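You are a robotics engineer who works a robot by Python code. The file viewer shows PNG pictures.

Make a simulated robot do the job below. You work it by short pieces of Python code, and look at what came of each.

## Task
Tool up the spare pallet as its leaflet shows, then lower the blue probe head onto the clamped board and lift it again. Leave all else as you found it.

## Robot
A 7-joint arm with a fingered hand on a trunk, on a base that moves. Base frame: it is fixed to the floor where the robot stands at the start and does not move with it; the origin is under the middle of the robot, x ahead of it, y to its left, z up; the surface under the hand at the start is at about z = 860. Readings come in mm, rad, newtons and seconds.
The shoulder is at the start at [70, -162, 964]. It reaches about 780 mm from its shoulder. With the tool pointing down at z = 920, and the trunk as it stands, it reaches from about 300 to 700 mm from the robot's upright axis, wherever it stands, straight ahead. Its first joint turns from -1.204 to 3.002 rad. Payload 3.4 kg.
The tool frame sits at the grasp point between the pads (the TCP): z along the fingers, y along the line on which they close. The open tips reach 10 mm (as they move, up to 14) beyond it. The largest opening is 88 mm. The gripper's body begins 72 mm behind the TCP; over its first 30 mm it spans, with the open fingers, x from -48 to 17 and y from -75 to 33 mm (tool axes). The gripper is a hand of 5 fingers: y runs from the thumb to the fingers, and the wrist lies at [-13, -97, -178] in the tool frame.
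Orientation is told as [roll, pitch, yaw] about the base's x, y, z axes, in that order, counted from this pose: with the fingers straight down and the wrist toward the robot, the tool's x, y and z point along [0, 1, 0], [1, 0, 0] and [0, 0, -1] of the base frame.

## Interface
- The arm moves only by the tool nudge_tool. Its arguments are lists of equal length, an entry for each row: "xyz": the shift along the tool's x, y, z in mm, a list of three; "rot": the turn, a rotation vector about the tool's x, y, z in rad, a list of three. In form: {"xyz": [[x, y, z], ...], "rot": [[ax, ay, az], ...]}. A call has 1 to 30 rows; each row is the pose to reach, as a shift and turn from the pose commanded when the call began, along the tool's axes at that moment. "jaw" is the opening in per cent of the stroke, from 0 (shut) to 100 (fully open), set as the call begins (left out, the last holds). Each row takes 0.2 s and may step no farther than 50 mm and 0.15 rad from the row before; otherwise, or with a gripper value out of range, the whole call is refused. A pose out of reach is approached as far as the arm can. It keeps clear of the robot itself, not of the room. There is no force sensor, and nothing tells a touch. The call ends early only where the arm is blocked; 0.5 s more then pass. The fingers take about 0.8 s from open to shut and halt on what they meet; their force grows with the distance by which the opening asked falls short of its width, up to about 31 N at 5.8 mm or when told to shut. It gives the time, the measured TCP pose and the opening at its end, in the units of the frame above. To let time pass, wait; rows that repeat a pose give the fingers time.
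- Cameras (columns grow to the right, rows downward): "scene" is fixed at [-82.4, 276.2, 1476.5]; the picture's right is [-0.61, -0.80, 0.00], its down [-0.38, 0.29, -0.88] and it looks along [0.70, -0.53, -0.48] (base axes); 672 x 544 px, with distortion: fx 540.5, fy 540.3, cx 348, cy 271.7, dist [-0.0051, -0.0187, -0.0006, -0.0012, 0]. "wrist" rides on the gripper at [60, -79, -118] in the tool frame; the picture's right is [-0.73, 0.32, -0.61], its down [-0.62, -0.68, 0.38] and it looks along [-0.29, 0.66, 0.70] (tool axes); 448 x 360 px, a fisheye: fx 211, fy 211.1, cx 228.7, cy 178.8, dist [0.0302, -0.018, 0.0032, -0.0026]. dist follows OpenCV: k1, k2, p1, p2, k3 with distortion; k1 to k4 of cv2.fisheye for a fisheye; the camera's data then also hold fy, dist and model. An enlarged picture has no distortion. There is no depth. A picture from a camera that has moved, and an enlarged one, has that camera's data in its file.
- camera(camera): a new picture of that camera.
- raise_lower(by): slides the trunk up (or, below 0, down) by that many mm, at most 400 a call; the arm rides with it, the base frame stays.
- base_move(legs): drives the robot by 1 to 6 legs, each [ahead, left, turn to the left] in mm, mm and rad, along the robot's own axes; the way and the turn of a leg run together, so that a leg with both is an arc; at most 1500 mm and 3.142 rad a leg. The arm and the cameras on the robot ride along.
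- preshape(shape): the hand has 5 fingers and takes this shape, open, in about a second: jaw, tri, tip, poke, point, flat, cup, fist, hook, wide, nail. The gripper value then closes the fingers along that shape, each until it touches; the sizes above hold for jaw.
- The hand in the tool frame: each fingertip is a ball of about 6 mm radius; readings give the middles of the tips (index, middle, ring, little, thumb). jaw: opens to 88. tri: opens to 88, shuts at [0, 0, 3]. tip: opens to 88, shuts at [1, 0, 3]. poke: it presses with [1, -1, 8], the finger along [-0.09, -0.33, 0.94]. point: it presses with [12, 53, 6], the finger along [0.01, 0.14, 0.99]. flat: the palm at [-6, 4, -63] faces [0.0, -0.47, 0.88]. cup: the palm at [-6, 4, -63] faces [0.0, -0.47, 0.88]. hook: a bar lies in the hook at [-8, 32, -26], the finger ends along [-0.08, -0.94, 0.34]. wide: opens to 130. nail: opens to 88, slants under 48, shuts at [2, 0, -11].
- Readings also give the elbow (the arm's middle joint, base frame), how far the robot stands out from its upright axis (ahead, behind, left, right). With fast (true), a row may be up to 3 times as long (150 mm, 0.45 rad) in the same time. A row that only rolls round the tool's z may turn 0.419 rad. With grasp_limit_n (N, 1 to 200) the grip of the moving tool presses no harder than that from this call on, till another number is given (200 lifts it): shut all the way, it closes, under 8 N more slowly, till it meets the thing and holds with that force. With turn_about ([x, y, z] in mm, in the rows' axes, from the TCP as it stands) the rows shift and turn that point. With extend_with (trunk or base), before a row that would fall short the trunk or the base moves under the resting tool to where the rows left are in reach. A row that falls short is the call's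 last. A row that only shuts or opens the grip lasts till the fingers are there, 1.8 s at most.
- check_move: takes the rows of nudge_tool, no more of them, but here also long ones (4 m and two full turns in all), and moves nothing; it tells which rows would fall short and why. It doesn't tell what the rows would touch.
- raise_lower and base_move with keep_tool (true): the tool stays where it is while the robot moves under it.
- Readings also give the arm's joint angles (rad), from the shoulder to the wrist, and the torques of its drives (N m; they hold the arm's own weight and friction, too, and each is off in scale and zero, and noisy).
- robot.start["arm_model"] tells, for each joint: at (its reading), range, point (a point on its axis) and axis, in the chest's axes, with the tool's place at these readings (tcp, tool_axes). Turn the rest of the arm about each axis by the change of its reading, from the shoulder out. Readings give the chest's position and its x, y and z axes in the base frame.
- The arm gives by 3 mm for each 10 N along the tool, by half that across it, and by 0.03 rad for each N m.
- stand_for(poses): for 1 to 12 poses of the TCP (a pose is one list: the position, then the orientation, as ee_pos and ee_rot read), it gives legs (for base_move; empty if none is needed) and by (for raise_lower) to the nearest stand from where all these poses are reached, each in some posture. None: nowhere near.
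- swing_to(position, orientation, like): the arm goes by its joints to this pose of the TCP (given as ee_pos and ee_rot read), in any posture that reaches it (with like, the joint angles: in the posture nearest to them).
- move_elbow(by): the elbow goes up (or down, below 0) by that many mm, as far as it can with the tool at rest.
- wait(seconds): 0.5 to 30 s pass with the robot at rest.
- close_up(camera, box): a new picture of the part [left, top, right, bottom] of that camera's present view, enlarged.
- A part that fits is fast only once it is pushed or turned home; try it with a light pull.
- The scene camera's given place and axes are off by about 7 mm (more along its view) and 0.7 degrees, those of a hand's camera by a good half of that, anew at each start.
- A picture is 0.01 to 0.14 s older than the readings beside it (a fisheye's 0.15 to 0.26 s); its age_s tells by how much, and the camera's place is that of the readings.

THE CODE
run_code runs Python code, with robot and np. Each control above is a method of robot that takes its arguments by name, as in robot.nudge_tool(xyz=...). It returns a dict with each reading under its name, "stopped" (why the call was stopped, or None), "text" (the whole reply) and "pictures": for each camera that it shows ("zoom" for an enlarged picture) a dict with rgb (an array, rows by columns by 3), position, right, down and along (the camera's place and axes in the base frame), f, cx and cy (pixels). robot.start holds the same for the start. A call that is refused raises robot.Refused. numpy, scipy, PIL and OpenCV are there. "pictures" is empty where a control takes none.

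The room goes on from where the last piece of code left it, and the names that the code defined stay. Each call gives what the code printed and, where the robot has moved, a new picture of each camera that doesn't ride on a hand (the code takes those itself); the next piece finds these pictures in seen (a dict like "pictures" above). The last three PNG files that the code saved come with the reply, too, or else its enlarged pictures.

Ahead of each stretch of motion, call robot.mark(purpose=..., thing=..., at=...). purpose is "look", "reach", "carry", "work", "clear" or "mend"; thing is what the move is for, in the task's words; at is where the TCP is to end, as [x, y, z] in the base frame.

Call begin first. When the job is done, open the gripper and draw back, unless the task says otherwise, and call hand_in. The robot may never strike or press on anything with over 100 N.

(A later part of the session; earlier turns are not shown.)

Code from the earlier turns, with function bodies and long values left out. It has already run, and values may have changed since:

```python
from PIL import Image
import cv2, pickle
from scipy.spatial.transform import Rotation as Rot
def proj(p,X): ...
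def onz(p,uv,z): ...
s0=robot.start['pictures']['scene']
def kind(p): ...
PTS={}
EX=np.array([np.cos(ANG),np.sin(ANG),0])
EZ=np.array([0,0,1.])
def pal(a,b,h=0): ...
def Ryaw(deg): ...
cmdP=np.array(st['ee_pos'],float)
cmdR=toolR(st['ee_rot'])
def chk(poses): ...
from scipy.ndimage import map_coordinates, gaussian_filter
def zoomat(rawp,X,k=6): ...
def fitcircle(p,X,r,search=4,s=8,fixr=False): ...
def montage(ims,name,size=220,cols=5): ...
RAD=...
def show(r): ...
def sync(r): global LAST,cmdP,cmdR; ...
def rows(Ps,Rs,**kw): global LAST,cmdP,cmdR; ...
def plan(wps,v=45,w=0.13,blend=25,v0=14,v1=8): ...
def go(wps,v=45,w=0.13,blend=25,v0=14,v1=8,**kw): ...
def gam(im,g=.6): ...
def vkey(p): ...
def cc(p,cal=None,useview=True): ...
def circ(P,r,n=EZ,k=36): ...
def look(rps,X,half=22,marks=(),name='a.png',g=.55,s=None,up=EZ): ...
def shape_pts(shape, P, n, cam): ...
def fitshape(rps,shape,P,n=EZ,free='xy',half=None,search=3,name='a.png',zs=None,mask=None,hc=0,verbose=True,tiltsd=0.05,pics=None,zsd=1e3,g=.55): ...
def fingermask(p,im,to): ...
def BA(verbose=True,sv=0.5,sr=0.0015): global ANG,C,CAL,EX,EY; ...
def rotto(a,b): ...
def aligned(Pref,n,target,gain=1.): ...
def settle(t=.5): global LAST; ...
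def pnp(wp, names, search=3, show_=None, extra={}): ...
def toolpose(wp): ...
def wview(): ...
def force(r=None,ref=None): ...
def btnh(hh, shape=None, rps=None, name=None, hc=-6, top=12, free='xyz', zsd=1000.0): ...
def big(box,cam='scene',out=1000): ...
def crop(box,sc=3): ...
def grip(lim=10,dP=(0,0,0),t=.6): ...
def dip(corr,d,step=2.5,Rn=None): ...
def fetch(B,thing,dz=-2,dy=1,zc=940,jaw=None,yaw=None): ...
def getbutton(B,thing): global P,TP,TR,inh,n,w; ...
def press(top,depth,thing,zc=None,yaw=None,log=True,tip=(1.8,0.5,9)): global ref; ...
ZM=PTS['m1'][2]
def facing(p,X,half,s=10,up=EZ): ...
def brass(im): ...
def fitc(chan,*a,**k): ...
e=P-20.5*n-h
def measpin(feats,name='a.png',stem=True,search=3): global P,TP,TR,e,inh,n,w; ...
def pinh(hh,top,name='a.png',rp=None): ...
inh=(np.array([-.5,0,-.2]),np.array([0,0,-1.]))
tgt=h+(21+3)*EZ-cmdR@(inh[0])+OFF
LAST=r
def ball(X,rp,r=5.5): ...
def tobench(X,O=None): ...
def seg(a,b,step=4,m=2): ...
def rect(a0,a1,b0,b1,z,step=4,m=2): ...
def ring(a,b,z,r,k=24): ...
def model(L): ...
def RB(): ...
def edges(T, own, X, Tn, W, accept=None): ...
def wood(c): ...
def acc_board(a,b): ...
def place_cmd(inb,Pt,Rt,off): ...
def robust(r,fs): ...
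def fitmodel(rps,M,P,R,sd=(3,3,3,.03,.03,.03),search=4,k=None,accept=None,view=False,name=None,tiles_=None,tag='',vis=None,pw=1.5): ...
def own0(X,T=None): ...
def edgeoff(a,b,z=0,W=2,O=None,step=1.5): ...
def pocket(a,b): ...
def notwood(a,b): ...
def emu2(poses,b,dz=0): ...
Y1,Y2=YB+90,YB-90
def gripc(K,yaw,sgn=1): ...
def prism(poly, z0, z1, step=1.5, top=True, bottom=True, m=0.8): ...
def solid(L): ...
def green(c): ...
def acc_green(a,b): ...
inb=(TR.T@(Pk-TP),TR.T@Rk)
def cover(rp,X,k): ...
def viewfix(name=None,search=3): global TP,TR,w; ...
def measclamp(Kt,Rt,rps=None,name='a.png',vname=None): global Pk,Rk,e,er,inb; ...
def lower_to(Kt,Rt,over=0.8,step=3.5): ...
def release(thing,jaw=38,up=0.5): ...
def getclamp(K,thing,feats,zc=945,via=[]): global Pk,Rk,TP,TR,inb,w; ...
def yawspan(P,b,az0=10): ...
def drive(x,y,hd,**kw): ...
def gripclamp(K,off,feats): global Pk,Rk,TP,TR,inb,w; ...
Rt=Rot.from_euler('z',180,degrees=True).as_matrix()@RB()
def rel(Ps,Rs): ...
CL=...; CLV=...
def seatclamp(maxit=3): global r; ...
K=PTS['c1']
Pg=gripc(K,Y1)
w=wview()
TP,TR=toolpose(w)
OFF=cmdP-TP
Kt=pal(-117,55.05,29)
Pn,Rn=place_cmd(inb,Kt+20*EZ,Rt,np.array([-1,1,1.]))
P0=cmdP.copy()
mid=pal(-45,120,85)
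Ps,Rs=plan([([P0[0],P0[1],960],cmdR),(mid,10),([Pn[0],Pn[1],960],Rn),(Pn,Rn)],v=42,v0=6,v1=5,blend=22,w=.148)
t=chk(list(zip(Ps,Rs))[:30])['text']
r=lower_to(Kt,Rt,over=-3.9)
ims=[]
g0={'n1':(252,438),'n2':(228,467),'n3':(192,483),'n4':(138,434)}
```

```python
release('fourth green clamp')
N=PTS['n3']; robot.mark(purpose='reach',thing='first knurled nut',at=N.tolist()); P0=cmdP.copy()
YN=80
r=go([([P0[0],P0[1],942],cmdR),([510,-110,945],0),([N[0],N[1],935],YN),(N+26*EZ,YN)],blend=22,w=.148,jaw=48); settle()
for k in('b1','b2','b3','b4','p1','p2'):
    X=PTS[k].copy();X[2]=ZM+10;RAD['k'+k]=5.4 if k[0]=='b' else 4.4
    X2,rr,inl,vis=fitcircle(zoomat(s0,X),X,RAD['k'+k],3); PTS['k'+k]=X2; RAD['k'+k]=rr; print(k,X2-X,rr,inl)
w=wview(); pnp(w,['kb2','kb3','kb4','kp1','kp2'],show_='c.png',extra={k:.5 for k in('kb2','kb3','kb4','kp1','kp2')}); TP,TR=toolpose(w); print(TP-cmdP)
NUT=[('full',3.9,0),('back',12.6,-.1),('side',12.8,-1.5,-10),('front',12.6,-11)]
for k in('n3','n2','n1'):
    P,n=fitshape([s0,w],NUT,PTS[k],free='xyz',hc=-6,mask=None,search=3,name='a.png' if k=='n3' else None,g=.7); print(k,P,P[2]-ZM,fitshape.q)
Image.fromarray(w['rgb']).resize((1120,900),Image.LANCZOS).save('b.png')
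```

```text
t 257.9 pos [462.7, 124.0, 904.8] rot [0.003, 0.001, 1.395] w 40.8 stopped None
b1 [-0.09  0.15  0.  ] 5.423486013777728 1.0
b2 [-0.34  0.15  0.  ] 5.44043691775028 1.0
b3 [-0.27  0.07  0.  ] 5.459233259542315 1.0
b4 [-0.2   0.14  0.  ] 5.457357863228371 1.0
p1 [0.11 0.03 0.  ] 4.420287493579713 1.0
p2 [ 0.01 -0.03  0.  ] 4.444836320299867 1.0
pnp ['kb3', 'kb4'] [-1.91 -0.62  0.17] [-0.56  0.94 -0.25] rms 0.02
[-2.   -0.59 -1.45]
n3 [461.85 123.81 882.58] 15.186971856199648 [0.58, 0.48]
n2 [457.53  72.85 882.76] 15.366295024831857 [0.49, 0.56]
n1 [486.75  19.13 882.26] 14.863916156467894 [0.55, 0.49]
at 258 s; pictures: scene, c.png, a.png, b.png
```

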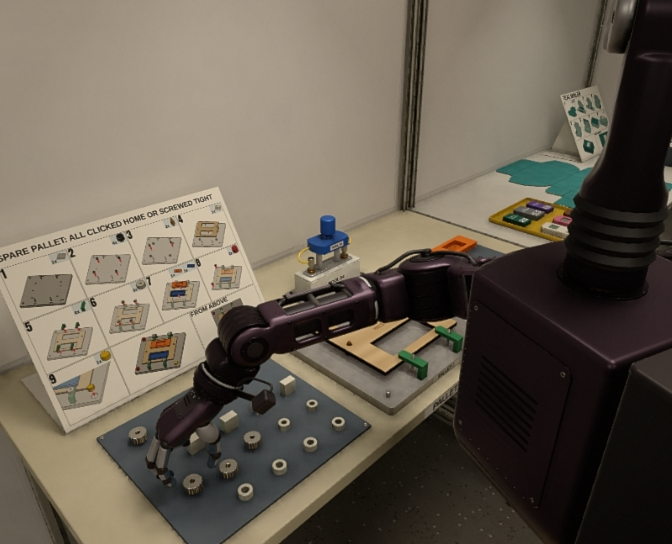

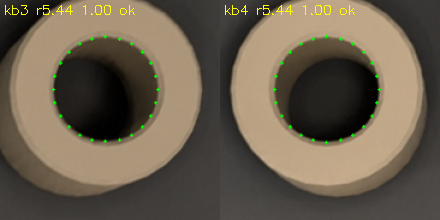

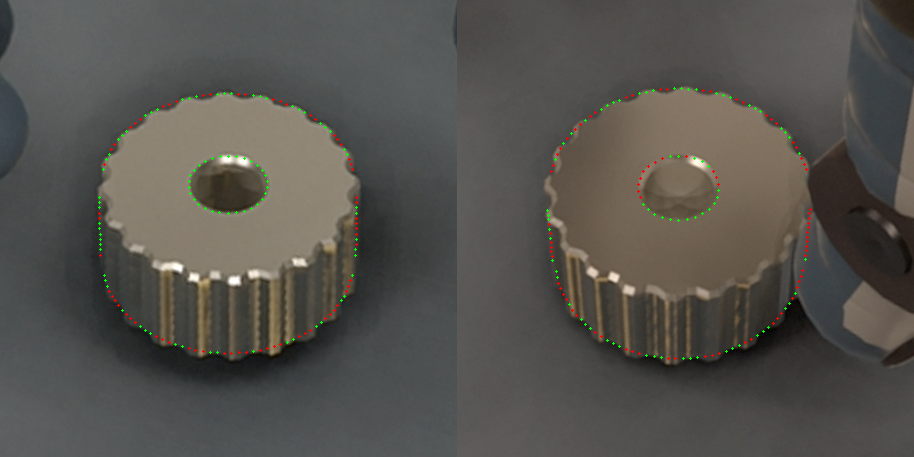

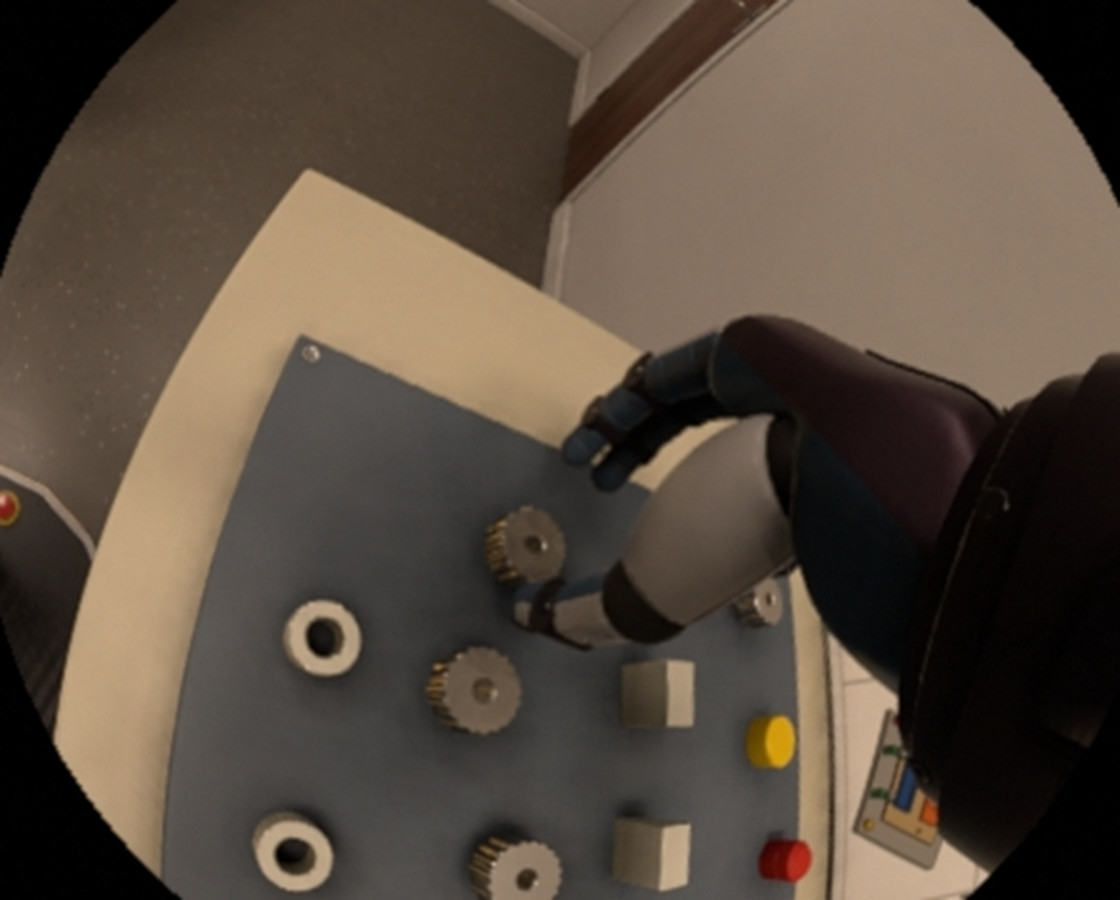

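```python
for k in('n1','n2','n3','n4'):
    X=PTS[k].copy(); o=cc(s0)['position']; X=o+(X-o)*(ZM+15-o[2])/(X[2]-o[2]); PTS[k],_=fitshape([s0],NUT,X,free='xy',hc=-6,search=1.5,name=None,g=.7); print(k,PTS[k],fitshape.q)
OFF=cmdP-TP; N=PTS['n3']; YN=112
Pg=N-2.3*EZ+OFF+Ryaw(YN)@[0,.5,0]
r=go([(Pg+12*EZ,YN-5),(Pg,YN)],v=12,v1=5,w=.148,jaw=44); grip(10,t=.6)
w=wview(); pnp(w,['kb2','kb3','kb4'],extra={k:.5 for k in('kb2','kb3','kb4')}); TP,TR=toolpose(w)
P,n=fitshape([s0,w],NUT,N,free='xyzt',hc=-6,mask=fingermask,search=3,name='b.png',g=.7,tiltsd=.05); inh=(TR.T@(P-TP),TR.T@n); print(P-N,n,fitshape.q,inh[0])
assert np.linalg.norm(inh[0]-[0,0,-2.3])<3.5
S=pal(-117,55.05); YS=165
robot.mark(purpose='carry',thing='first knurled nut',at=(S+48*EZ).tolist())
tgt=S+(38.2+15+3)*EZ-Ryaw(YS)@inh[0]; P0=cmdP.copy()
wps=[([P0[0],P0[1],925],cmdR),([455,-150,950],None),([tgt[0],tgt[1],950],YS),(tgt,YS)]
Ps,Rs=plan(wps,v0=8,v1=5,blend=18,w=.148); t=chk(list(zip(Ps,Rs))[:30])['text']; print(len(Ps),t[:150]); assert t.startswith('every')
r=rows(Ps,Rs); settle(); show(LAST); print(LAST['joint angles'])
viewfix('c.png')
P,n=fitshape([s0,w],NUT,TP+TR@inh[0],TR@inh[1],free='xyzt',hc=-6,mask=fingermask,search=3,name='a.png',g=.7,tiltsd=.1); inh=(TR.T@(P-TP),TR.T@n)
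e=P-15*n-S-38.2*EZ; print(n,fitshape.q,inh[0],'bottom-tip',e,'TP-cmd',TP-cmdP)
```

```text
n1 [486.53  19.16 882.39] [0.51]
n2 [457.78  72.71 882.39] [0.52]
n3 [461.94 123.77 882.39] [0.59]
n4 [597.15 153.56 882.39] [0.45]
!! t: 260.1
ee_pos: [463.7, 124.0, 893.7]
ee_rot: [0.002, -0.001, 1.812]
width: 38.3
shape: tri
fingertips: [[6.7, 24.8, 3.0], [-6.5, 24.9, 3.5], [-21.3, -6.2, -46.1], [-30.6, -7.0, -51.7], [-0.2, -26.6, 2.9]]
joint angles: [1.175, -0.387, -1.534, 0.963, 1.611, -1.025, -0.801]
joint torques: [10.18, -3.32, 4.22, 0.75, 0.21, 0.43, 0.04]
elbow: [365.7, -191.3, 1098.2]
out of reach, approached as far as
t 260.1 pos [463.7, 124.0, 893.7] rot [0.002, -0.001, 1.812] w 38.3 stopped None
grip 0.0 [[6.6, -0.1, 3.3], [-8.0, 2.6, 3.0], [-20.6, -5.0, -50.3], [-30.6, -6.0, -54.8], [-1.4, -4.1, 3.5]]
code18:26: RuntimeWarning: invalid value encountered in divide
  rr=x[2]+np.arange(-6,6.1,.25)[:,None]; G=rg(x[0]+rr*c,x[1]+rr*sn); j=G.argmax(0); w=np.sqrt(np.minimum(G.max(0)/np.median(G.max(0)),1))
Traceback (most recent call last):
  File "code105", line 7, in <module>
    w=wview(); pnp(w,['kb2','kb3','kb4'],extra={k:.5 for k in('kb2','kb3','kb4')}); TP,TR=toolpose(w)
               ~~~^^^^^^^^^^^^^^^^^^^^^^^^^^^^^^^^^^^^^^^^^^^^^^^^^^^^^^^^^^^^^^^^
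  File "code34", line 17, in pnp
    X,r_,inl,vis=fitcircle(p,PTS[nme],RAD[nme],search,fixr=nme in extra)
                 ~~~~~~~~~^^^^^^^^^^^^^^^^^^^^^^^^^^^^^^^^^^^^^^^^^^^^^^
  File "code18", line 28, in fitcircle
    sol=least_squares(lambda y:np.r_[w*(np.hypot(pu-y[0],pv-y[1])-y[2]),(y[2]-r*s)*(10 if fixr else 0.01)],x,loss='cauchy',f_scale=.7); x=sol.x
ValueError: Residuals are not finite in the initial point.
at 265 s; pictures: scene, 1351_zoom.png, 1352_zoom.png, 1357_zoom.png
```

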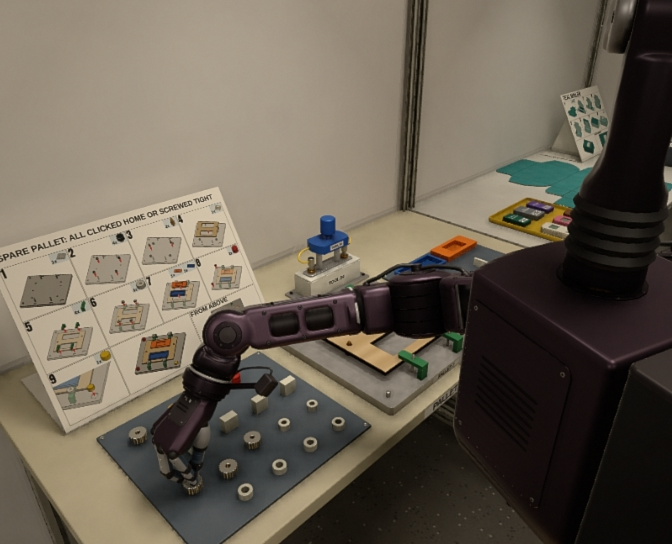

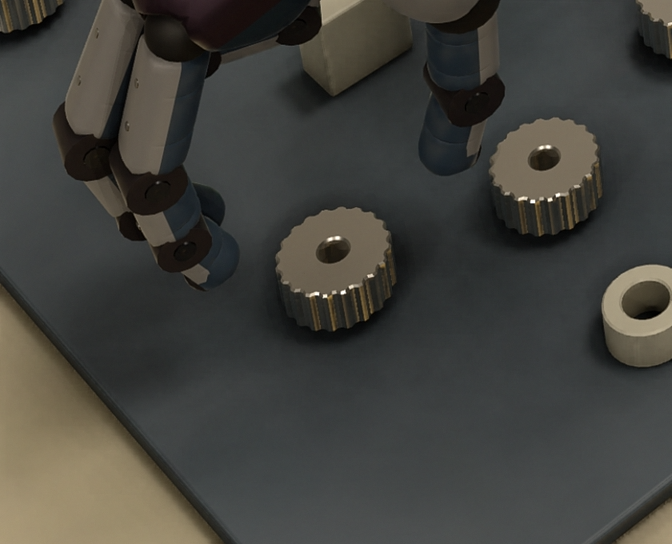

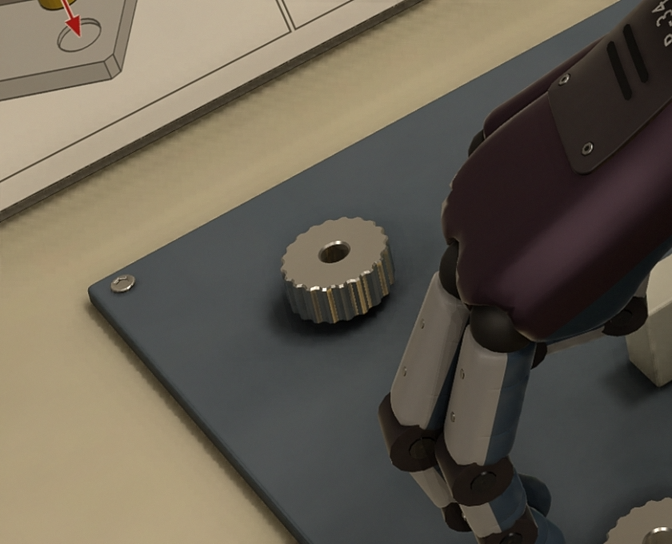

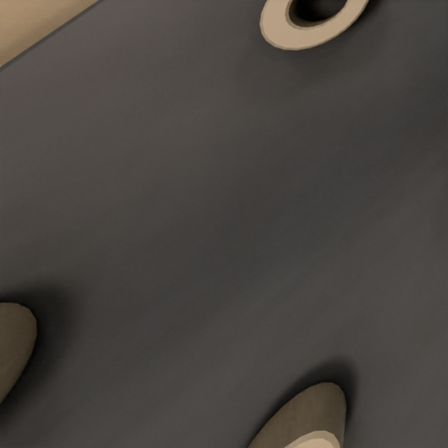

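```python
_rows=rows
def rows(Ps,Rs,check=True,**kw):
    if check and (np.linalg.norm(np.array(Ps[-1])-cmdP)>8 or Rot.from_matrix(cmdR.T@Rs[-1]).magnitude()>.08):
        idx=np.unique(np.linspace(0,len(Ps)-1,min(30,len(Ps))).round().astype(int))
        t=chk([(Ps[i],Rs[i]) for i in idx])['text']
        if not t.startswith('every'): raise RuntimeError(t[:300])
    r=_rows(Ps,Rs,**kw)
    if r['stopped'] or 'out of reach' in r['text']: raise RuntimeError('fell short: '+str(r['stopped'])+r['text'][-300:])
    return r
_fitcircle=fitcircle
def fitcircle(p,X,r,search=4,s=8,fixr=False):
    try:
        with np.errstate(all='ignore'): return _fitcircle(p,X,r,search,s,fixr)
    except ValueError: return X,0,0,np.zeros((50,50,3),np.uint8)
YN=92
Pg=N-2.3*EZ+OFF+Ryaw(YN)@[0,.5,0]
robot.mark(purpose='mend',thing='first knurled nut',at=Pg.tolist())
P0=cmdP.copy(); Pm=np.array([Pg[0],Pg[1],P0[2]+1])
r=rows([P0+EZ,(P0+Pm)/2,Pm,Pm-2*EZ,Pg+5*EZ,Pg],[cmdR,Ryaw(98),Ryaw(94),Ryaw(YN),Ryaw(YN),Ryaw(YN)],jaw=43); show(r)
grip(10,t=.6)
KF=lambda *k:dict(names=list(k),extra={x:.7 for x in k})
w=wview(); pnp(w,**KF('kb3','kb4')); TP,TR=toolpose(w)
P,n=fitshape([s0,w],NUT,N,free='xyzt',hc=-6,mask=fingermask,search=3,name='b.png',g=.7,tiltsd=.05); inh=(TR.T@(P-TP),TR.T@n); print(P-N,n,fitshape.q,inh[0])
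```

```text
t 267.9 pos [465.2, 125.6, 880.2] rot [-0.007, 0.002, 1.607] w 37.5 stopped None
grip 19.6 [[6.0, 16.3, 3.1], [-8.7, 14.9, 2.8], [-19.2, -5.8, -51.4], [-29.6, -7.1, -56.0], [1.6, -16.7, 2.8]]
pnp ['kb3', 'kb4'] [-1.29  0.35 -0.33] [ 0.29  0.72 -0.08] rms 0.02
[-0.01  1.66 -0.24] [ 0.   -0.02  1.  ] [0.38, 0.41] [ 0.58  0.84 -0.65]
at 270 s; pictures: scene, b.png
```

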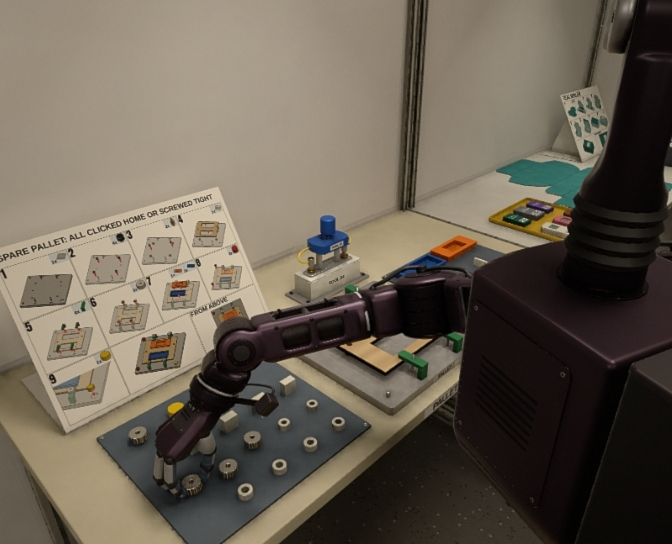

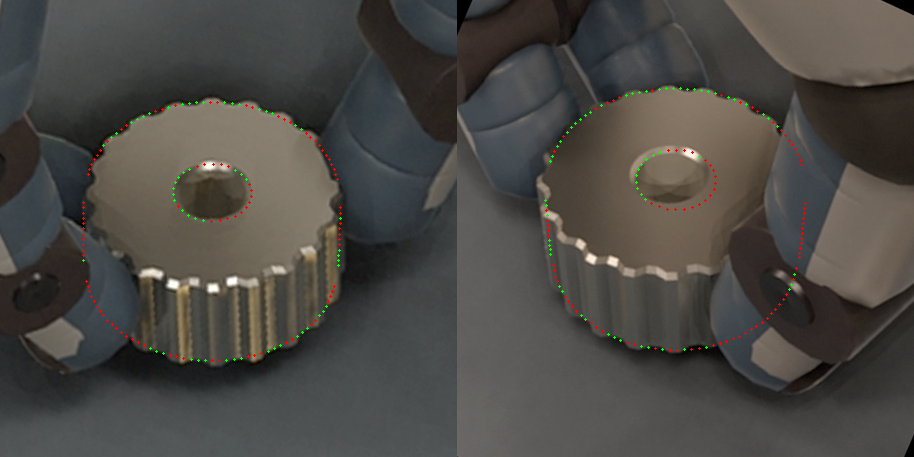

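```python
NUT=[('full',4.05,0),('full',4.05,0.01),('back',12.7,-.1),('front',12.7,-.4),('side',12.9,-1.5,-10),('front',12.7,-11)]
S=pal(-117,55.05); YS=165
robot.mark(purpose='carry',thing='first knurled nut',at=(S+48*EZ).tolist())
tgt=S+(38.2+15+3)*EZ-Ryaw(YS)@inh[0]; P0=cmdP.copy()
r=go([([P0[0],P0[1],925],cmdR),([462,-40,940],95),([tgt[0],tgt[1],950],YS),(tgt,YS)],v0=8,v1=5,blend=18,w=.148); settle(); print(LAST['joint angles'])
def measnut(S,name='a.png',fix=True,rps=None,z=None,verbose=True):
    global P,n,inh,e
    if fix: viewfix()
    P,n=fitshape(rps or [s0,w],NUT,TP+TR@inh[0],TR@inh[1],free='xyzt',hc=-6,mask=fingermask,search=2.5,name=name,g=.7,tiltsd=.1); inh=(TR.T@(P-TP),TR.T@n)
    e=P-15*n-S-38.2*EZ; print('n',n,fitshape.q,'in hand',inh[0],'bottom-tip',e,'top',P-S,'TP-cmd',TP-cmdP)
measnut(S)
```

```text
t 274.3 pos [464.5, -283.9, 934.0] rot [-0.003, 0.0, 2.878] w 18.8 stopped None
[1.813, 0.278, -2.361, 1.365, 2.524, -1.405, -2.442]
view inliers [165] of [357] x [ 1.73  0.8  -0.59] [-0.09 -0.04 -0.11]
n [0.03 0.02 1.  ] [0.36, 0.41] in hand [ 0.84  0.5  -1.05] bottom-tip [ 1.32 -0.41  5.1 ] top [ 1.72 -0.06 58.29] TP-cmd [1.47 0.27 1.69]
at 275 s; pictures: scene, a.png
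```

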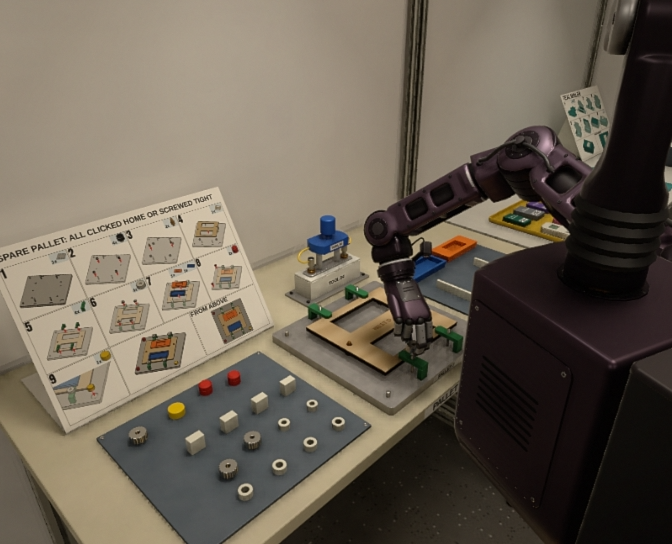

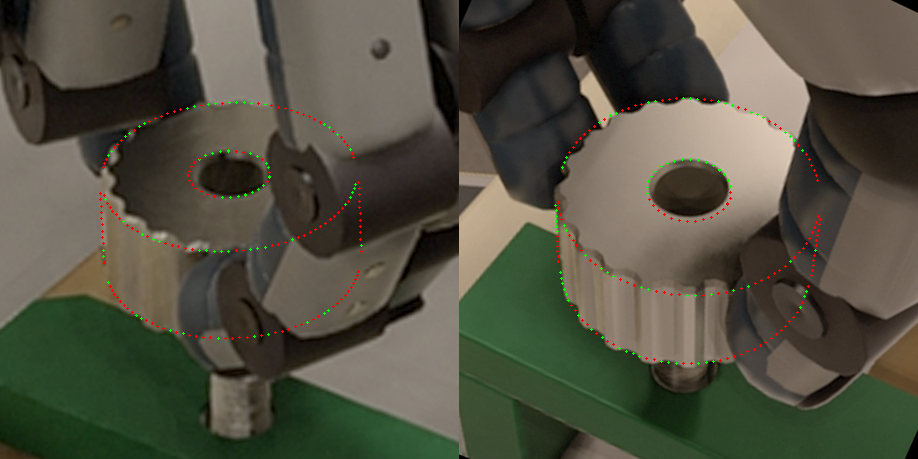

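```python
ref=LAST
r=dip([-1.4,0.2],9.0,3); settle(); print(force(ref=ref)); measnut(S)
```

```text
[-0.48 -0.73 -1.45]
view inliers [156] of [347] x [ 0.4  -0.99 -0.82] [ 0.02 -0.03  1.23]
n [-0.   -0.02  1.  ] [0.38, 0.42] in hand [ 0.78  0.32 -1.45] bottom-tip [ 0.26  0.3  -4.21] top [ 0.24  0.05 48.99] TP-cmd [1.2  0.18 0.99]
at 276 s; pictures: scene, a.png
```

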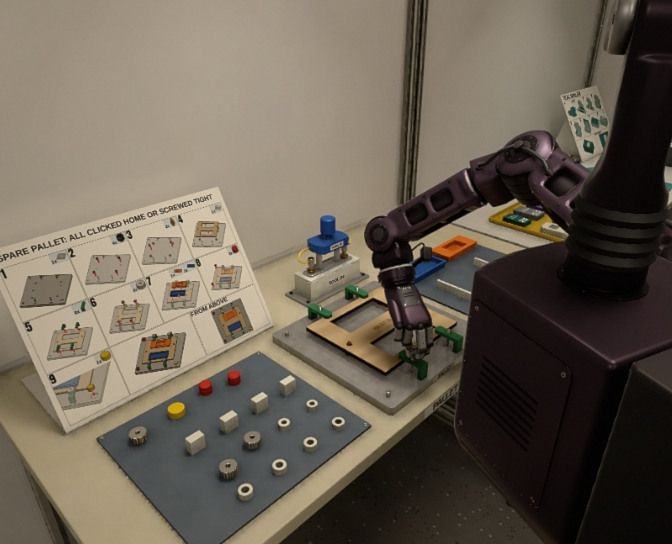

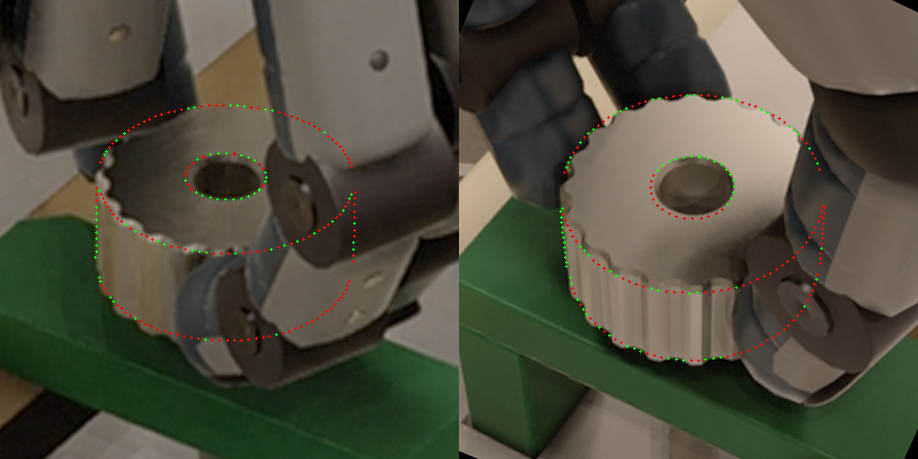

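```python
r=dip([-0.2,0],4,2); settle(); print(force(ref=ref)); measnut(S)
```

```text
[ 0.4   0.5  -7.77]
view inliers [159] of [346] x [ 0.29 -0.84  0.26] [ 0.06 -0.02  1.12]
n [-0.02 -0.    1.  ] [0.41, 0.45] in hand [ 0.75  0.3  -2.42] bottom-tip [ 0.37  0.09 -4.4 ] top [ 0.13  0.08 48.8 ] TP-cmd [1.26 0.2  3.84]
at 278 s; pictures: scene, a.png
```

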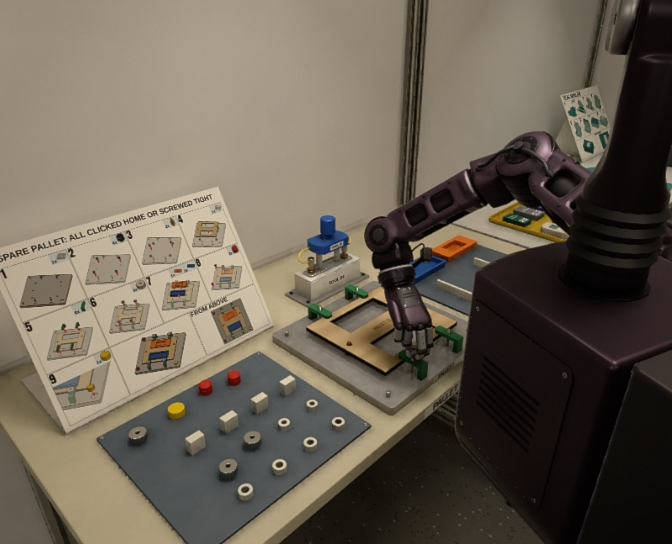

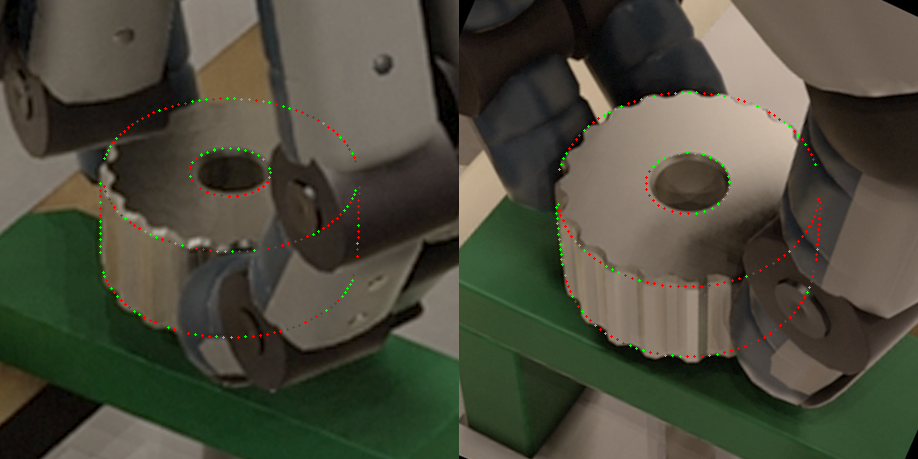

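```python
def yawof(R): return np.degrees(np.arctan2(R[1,1],R[0,1]))
def twist(y0,y1,ctr,c=(0,0),dz=0,w=.148,**kw):
    # turn about the vertical through ctr (commanded place of the tool point c)
    k=int(np.ceil(abs(np.radians(y1-y0))/w)); ys=np.linspace(y0,y1,k+1)[1:]; zs=np.linspace(0,dz,k+1)[1:]
    Rs=[Ryaw(y) for y in ys]; Ps=[np.array(ctr)-R@[c[0],c[1],0]+z*EZ for R,z in zip(Rs,zs)]
    return rows(Ps,Rs,**kw)
robot.mark(purpose='work',thing='first knurled nut',at=(S+42*EZ).tolist())
c=inh[0][:2]; ctr=cmdP+cmdR@[c[0],c[1],0]+1.5*EZ+[0.3,0,0]
r=twist(165,40,ctr,c,dz=-0.3); settle(); show(LAST); print(LAST['fingertips'],LAST['joint angles'])
measnut(S)
```

```text
t 281.4 pos [462.9, -285.4, 922.2] rot [0.003, -0.003, 0.701] w 19.0 stopped None
[[7.2, 15.2, 3.5], [-8.5, 13.8, 3.0], [-20.9, -4.0, -54.9], [-30.5, -4.3, -58.9], [0.5, -16.5, 2.7]] [1.616, 0.908, -2.044, 2.107, 1.004, -0.592, 0.567]
view inliers [354] of [764] x [ 1.25 -2.35  0.55] [ 0.08 -0.47 -0.08]
n [ 0.05 -0.01  1.  ] [0.4, 0.53] in hand [ 1.17  0.66 -2.2 ] bottom-tip [-0.49  0.29 -4.46] top [ 0.25  0.1  48.72] TP-cmd [ 1.07 -0.33  2.76]
at 281 s; pictures: scene, a.png
```

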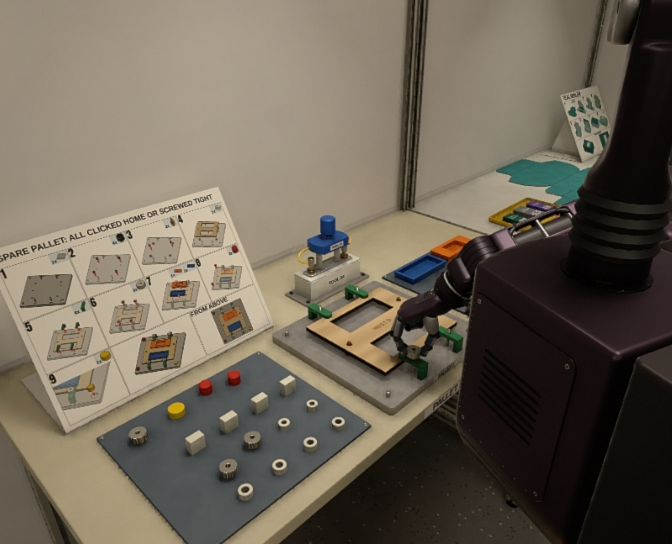

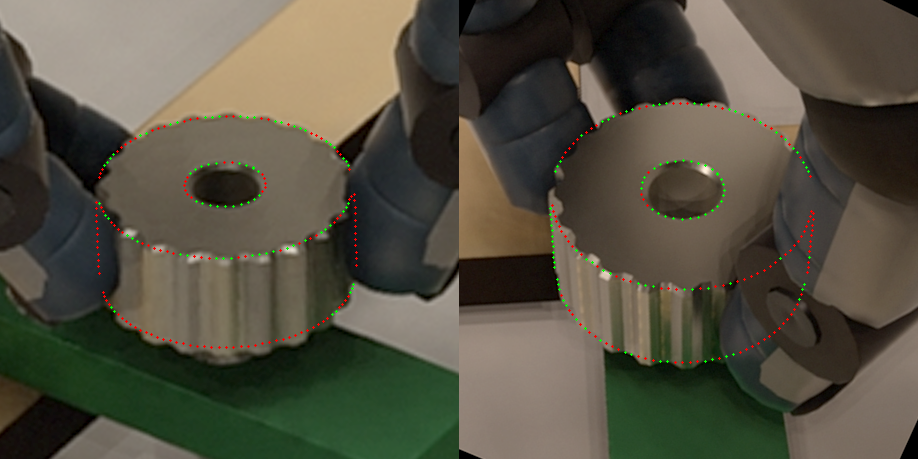

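```python
NTOP=[('full',4.05,0),('full',4.05,0.01),('back',12.7,-.1),('front',12.7,-.4)]
def nuth(S,guess,name=None,rp=None):
    rp=s0 if rp is None else rp
    P,n=fitshape([rp],NTOP,S+guess*EZ,EZ,free='xy',hc=-6,half=21,mask=fingermask,search=1.5,name=name,g=.7)
    o=cc(rp)['position'];d=P-o; t=((S-o)[:2]@d[:2])/(d[:2]@d[:2]); Q=o+t*d
    return round(float(Q[2]-S[2]),2), np.round((Q-S)[:2],2), fitshape.q
print(nuth(S,48.7),nuth(S,48.7,rp=w))
ctr=cmdP+cmdR@[c[0],c[1],0]
r=twist(40,-85,ctr,c,dz=-0.3); settle(); show(LAST); print(LAST['fingertips'],LAST['joint angles'])
measnut(S); print(nuth(S,48.3),nuth(S,48.3,rp=w))
```

```text
(48.55, array([0.12, 0.12]), [0.48]) (49.02, array([-0.02,  0.18]), [0.41])
t 285.3 pos [462.3, -284.4, 922.3] rot [0.006, 0.003, -1.479] w 19.3 stopped None
[[7.2, 15.8, 2.5], [-8.5, 13.8, 3.0], [-20.9, -4.0, -54.9], [-30.5, -4.3, -58.9], [1.0, -15.7, 2.9]] [1.911, 0.11, -2.412, 1.911, 1.531, -1.349, 2.96]
view inliers [497] of [693] x [ 1.75 -0.58  0.72] [-2.13  0.29  0.27]
n [-0.01 -0.04  1.  ] [0.41, 0.49] in hand [ 1.66  0.65 -2.85] bottom-tip [ 0.02  0.5  -4.91] top [-0.16 -0.15 48.27] TP-cmd [-0.26  0.22  1.96]
(48.19, array([-0.02, -0.02]), [0.4]) (48.33, array([-0.01,  0.01]), [0.5])
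at 285 s; pictures: scene, a.png
```

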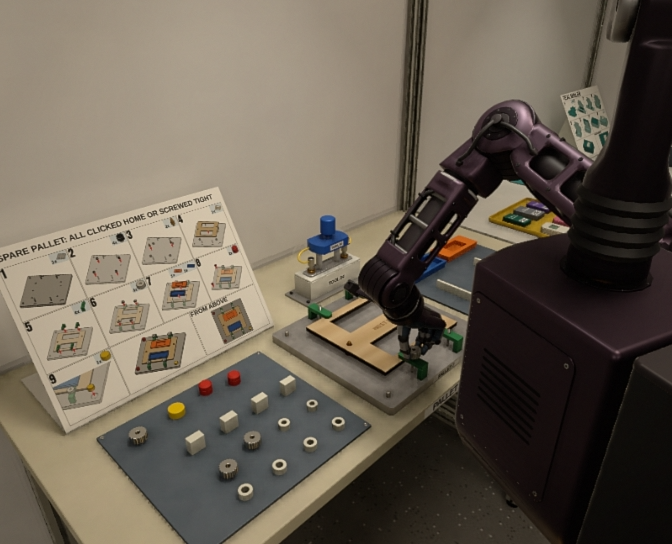

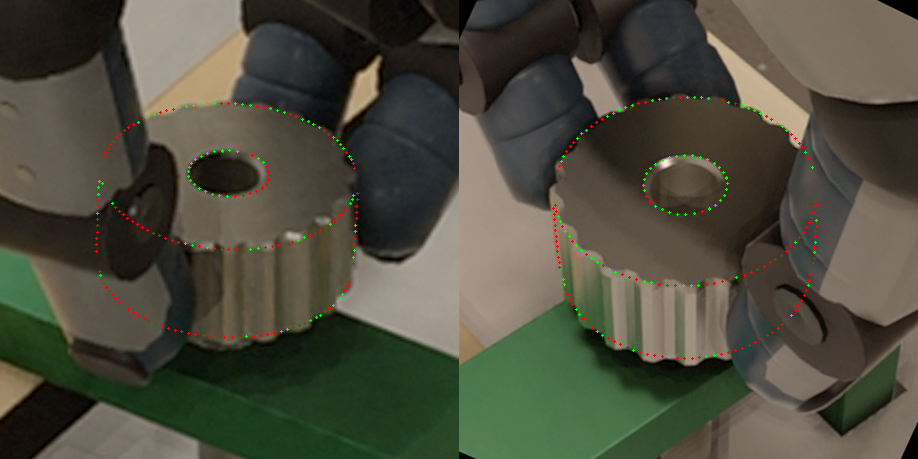

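```python
def roll(y1,w=.41,**kw):
    y0=cur_yaw[0]; k=int(np.ceil(abs(np.radians(y1-y0))/w)); ys=np.linspace(y0,y1,k+1)[1:]
    global cmdR,LAST
    rot=[[0,0,float(-np.radians(y-y0))] for y in ys]
    r=robot.nudge_tool(xyz=[[0,0,0]]*k,rot=rot,**kw); LAST=r
    if r['stopped'] or 'out of reach' in r['text']:
        sync(r); cur_yaw[0]=yawof(cmdR); raise RuntimeError('fell short: '+str(r['stopped'])+r['text'][-400:])
    cmdR=Ryaw(y1); cur_yaw[0]=y1; return r
cur_yaw=[-85]
def stroke(S,top,ya,yb,off,lim=12,wf=.3,dzg=-2.6,log=True):
    global ref
    Pg=S+(top+dzg)*EZ+off
    t0=LAST['t']
    rows([cmdP],[cmdR],jaw=43)
    if np.linalg.norm(Pg-cmdP)>.3:
        y=cur_yaw[0]+8; rows([Pg],[Ryaw(y)],check=False); cur_yaw[0]=y
    r=roll(ya); p1=np.array(r['ee_pos'])-cmdP
    r=rows([cmdP],[cmdR],jaw=0,grasp_limit_n=lim); wd=r['width']; ref=r
    r=roll(yb,wf)
    if log: print('stroke %.1fs'%(r['t']-t0),'w',wd,r['width'],'err',p1,np.array(r['ee_pos'])-cmdP,'yaw lag',round(np.degrees(r['ee_rot'][2])-yb,1),r['fingertips'][0],r['fingertips'][1],r['fingertips'][4])
    return r
t=chk([(cmdP,y) for y in (-30,30,90,150,170,150,90,30,-30,-80)])['text'];print(t[:100]); assert t.startswith('every')
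SO=np.array([-.7,0,-1.3])
r=stroke(S,48.2,170,-80,SO); settle()
measnut(S); print(nuth(S,47.5))
```

```text
every row is in reach
fingertips at the last pose, as now bent (base frame): [[472.0, -299.0, 918.0]
stroke 10.9s w 19.8 19.0 err [ 0.77 -0.57  0.15] [-0.33  1.03  0.55] yaw lag 0.2 [8.1, 13.8, 4.4] [-7.5, 14.3, 2.2] [1.0, -15.5, 1.4]
view inliers [485] of [713] x [ 0.29 -0.1  -0.62] [-3.08  0.85 -0.01]
n [ 0.01 -0.05  1.  ] [0.44, 0.53] in hand [-0.03  0.57 -2.15] bottom-tip [-0.16  0.56 -5.58] top [ 0.05 -0.22 47.6 ] TP-cmd [0.68 0.36 1.14]
(47.56, array([-0.02, -0.02]), [0.42])
at 297 s; pictures: scene, a.png
```

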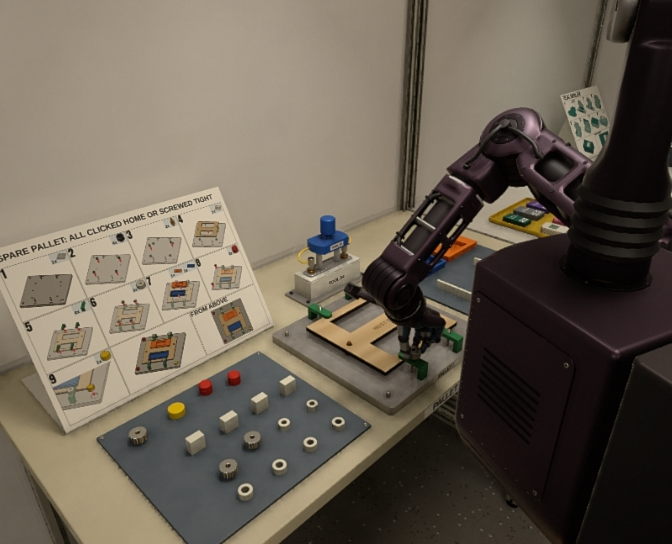

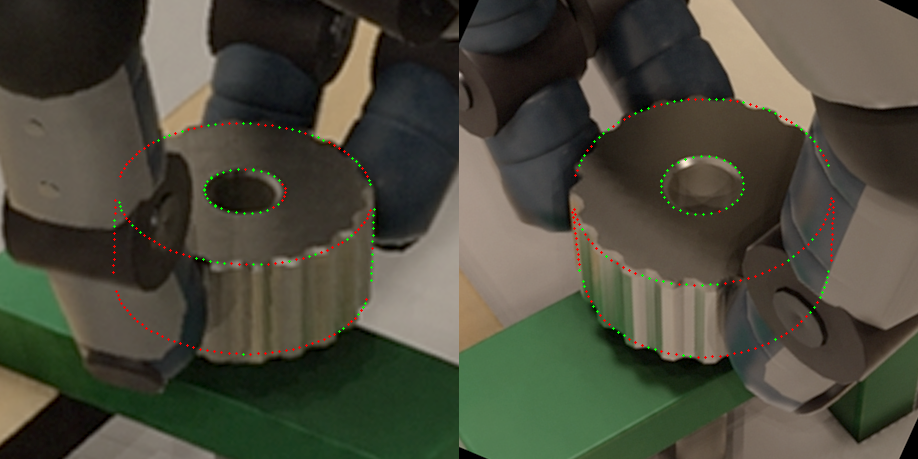

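```python
top=47.56
for i in range(4):
    r=stroke(S,top,170,-80,SO); hh=nuth(S,top-.68,name='a.png'); print(hh,r['joint torques']); top=hh[0]
    if top<44.9: break
```

```text
stroke 10.9s w 19.6 16.5 err [-0.33 -0.47  0.09] [ 1.07  2.43 -0.41] yaw lag -0.1 [8.2, 12.7, 5.0] [-7.2, 14.6, 4.1] [-0.4, -17.1, 3.3]
(47.05, array([0.1 , 0.09]), [0.48]) [10.99, 0.58, 2.91, -1.72, 0.31, -1.02, -0.01]
stroke 10.8s w 19.6 16.9 err [-0.33  0.13  0.1 ] [-0.43  1.03 -0.1 ] yaw lag 0.0 [8.2, 14.5, 4.3] [-6.6, 15.3, 3.1] [-1.3, -15.3, 2.1]
(46.2, array([0.17, 0.16]), [0.49]) [10.65, 0.97, 3.04, -1.93, -0.13, -0.42, 0.05]
stroke 10.8s w 20.3 18.5 err [-0.03  1.03  0.75] [-0.53  2.23 -0.05] yaw lag -0.0 [7.2, 14.3, 3.2] [-7.5, 14.9, 3.2] [-0.2, -16.3, 1.6]
(45.5, array([0.04, 0.04]), [0.41]) [12.09, 0.01, 4.24, -2.78, -0.5, -0.4, 0.08]
stroke 11.0s w 20.6 19.4 err [0.07 1.63 0.95] [-0.53  1.13  0.05] yaw lag -0.0 [6.8, 14.8, 2.4] [-6.3, 14.8, 4.0] [-1.2, -18.0, 2.0]
(44.93, array([0.14, 0.14]), [0.46]) [11.13, 0.62, 3.25, -2.07, 0.04, -0.77, 0.05]
at 340 s; pictures: scene, a.png
```

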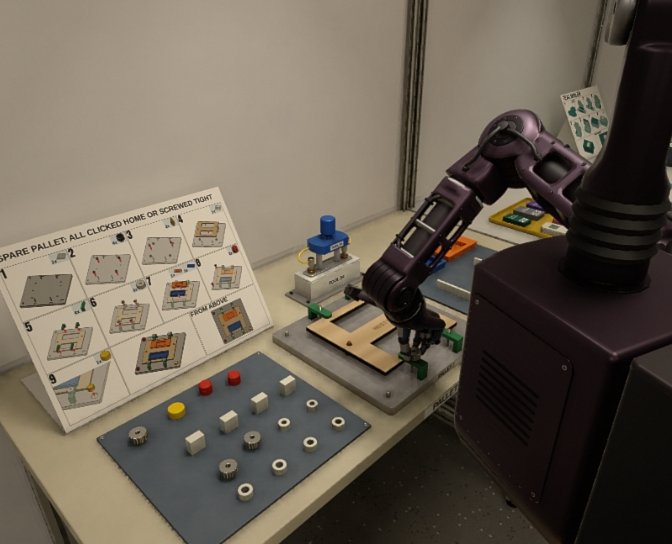

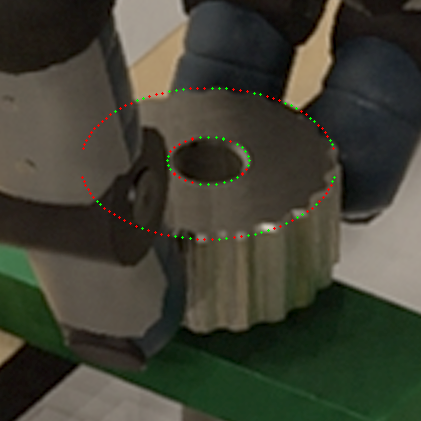

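```python
def knurl(rp,X,N=None,viz=None):
    p=zoomat(rp,X,6 if kind(rp)=='scene' else 5); f=gaussian_filter(gam(p['rgb'],.6).astype(float),(.8,.8,0))
    th=np.radians(np.arange(0,360,1.)); rr=np.arange(10.5,15,.1)
    G=X+rr[:,None,None]*np.stack([np.cos(th),np.sin(th),0*th],-1)[None]; uv=proj(cc(p),G.reshape(-1,3))
    im=np.stack([map_coordinates(f[...,c],[uv[:,1],uv[:,0]],order=1) for c in range(3)],-1).reshape(len(rr),len(th),3)
    if viz: Image.fromarray(cv2.resize(im.astype(np.uint8),None,fx=4,fy=6,interpolation=cv2.INTER_LINEAR)).save(viz)
    d=X-cc(p)['position']; az=np.arctan2(d[1],d[0]); back=np.cos(th-az)>.35
    g=np.linalg.norm(im[2:]-im[:-2],axis=2); sel=(rr[1:-1]>11.6)&(rr[1:-1]<13.6); g=g[sel]; wgt=g**3; re=(wgt*rr[1:-1][sel][:,None]).sum(0)/wgt.sum(0)
    re=re-gaussian_filter(re,8,mode='wrap'); re=np.clip(re,-.4,.4)*back
    if N is None: return [(k,round(float(abs((re*np.exp(-1j*k*th)).sum())/back.sum()),3)) for k in range(16,31)]
    z=(re*np.exp(-1j*N*th)).sum()/back.sum(); return round(float(np.degrees(-np.angle(z))/N),1),round(float(abs(z)),3)
print(knurl(s0,PTS['n1'],viz='b.png'))
viewfix(); print(knurl(w,S+top*EZ,viz='a.png'))
```

```text
[(16, 0.041), (17, 0.034), (18, 0.035), (19, 0.127), (20, 0.176), (21, 0.149), (22, 0.068), (23, 0.011), (24, 0.035), (25, 0.017), (26, 0.008), (27, 0.013), (28, 0.007), (29, 0.014), (30, 0.008)]
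view inliers [64] of [710] x [ 1.5   1.95 -0.48] [0.48 1.09 0.81]
[(16, 0.016), (17, 0.06), (18, 0.091), (19, 0.083), (20, 0.059), (21, 0.05), (22, 0.052), (23, 0.04), (24, 0.007), (25, 0.056), (26, 0.075), (27, 0.035), (28, 0.048), (29, 0.092), (30, 0.067)]
at 340 s; pictures: b.png, a.png
```

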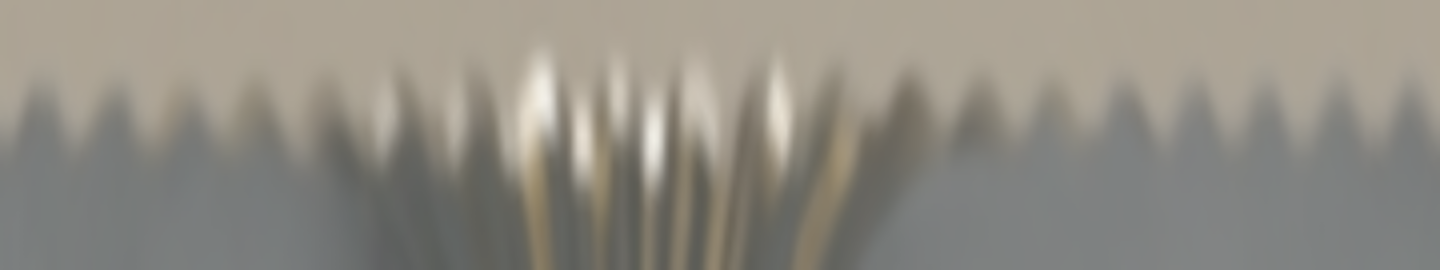

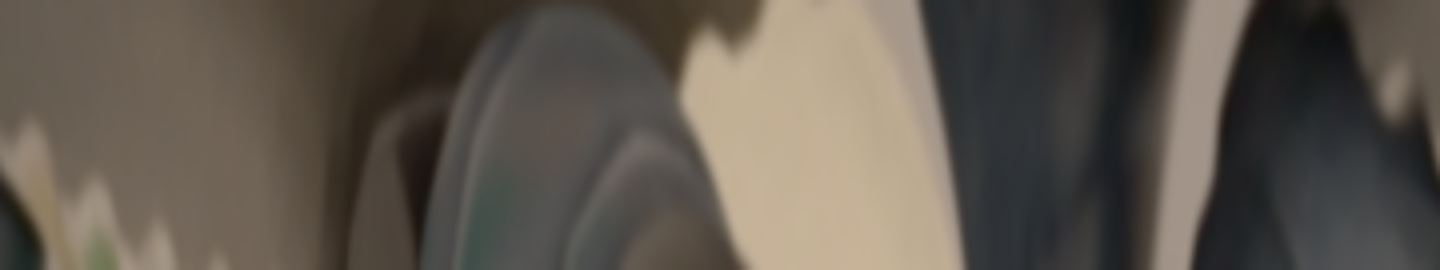

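```python
r=stroke(S,top,170,-80,SO); hh=nuth(S,top-.68); print(hh); top=hh[0]
def probe(S,top,name=None):
    settle(); viewfix()
    hh=nuth(S,top); y=np.degrees(LAST['ee_rot'][2])
    k1=knurl(s0,S+hh[0]*EZ,20); k2=knurl(w,S+hh[0]*EZ,20)
    print('cmd',cur_yaw[0],'yaw %.1f'%y,'h',hh[0],'phase scene',k1,'wrist',k2,'hand mod18 %.1f'%((y+9)%18-9),'tq',LAST['joint torques'][4:],'tips',[LAST['fingertips'][i] for i in(0,1,4)])
    return look([s0,w],S+(top-6)*EZ,24,[],name,s=8)
r=stroke(S,top,170,125,SO,lim=20,wf=.2,dzg=-3.2); ims=[probe(S,top)]
for y in (80,35):
    roll(y,.2); ims.append(probe(S,top-.2))
Image.fromarray(np.vstack(ims)).save('a.png')
```

```text
stroke 11.1s w 17.6 3.4 err [ 0.77  0.63 -0.08] [-0.53 -2.47 -0.98] yaw lag 0.1 [7.6, 5.1, 2.7] [-7.7, 5.0, 2.0] [-9.0, 2.0, -3.2]
(45.73, array([0.21, 0.21]), [0.31])
stroke 10.0s w 0.3 0.3 err [ 0.87  0.93 -0.18] [ 0.87  1.93 -0.08] yaw lag 0.1 [6.8, 0.5, 2.5] [-7.3, -2.7, 1.2] [-0.2, 0.8, -0.1]
view inliers [28] of [394] x [ 0.01 -1.74 -1.63] [-1.05  0.86 -0.37]
cmd 125 yaw 125.0 h 43.76 phase scene (1.9, 0.049) wrist (-7.1, 0.035) hand mod18 -1.0 tq [0.36, -0.15, -0.03] tips [[6.8, 0.5, 2.5], [-7.3, -2.7, 1.2], [-0.2, 0.8, -0.1]]
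view inliers [58] of [614] x [ 0.08  2.02 -1.1 ] [0.42 1.02 0.27]
cmd 80 yaw 80.3 h 43.71 phase scene (-8.3, 0.062) wrist (-0.1, 0.046) hand mod18 8.3 tq [0.2, 0.3, 0.02] tips [[6.8, 0.5, 2.5], [-7.3, -2.7, 1.2], [0.5, 2.2, 0.4]]
view inliers [24] of [785] x [ 0.3   1.39 -0.85] [-0.36  1.6   0.73]
cmd 35 yaw 35.4 h 43.52 phase scene (-5.7, 0.048) wrist (-2.5, 0.019) hand mod18 -0.6 tq [-0.19, 0.45, 0.0] tips [[6.8, 0.5, 2.5], [-7.3, -2.7, 1.2], [0.5, 2.2, 0.4]]
at 366 s; pictures: scene, a.png
```

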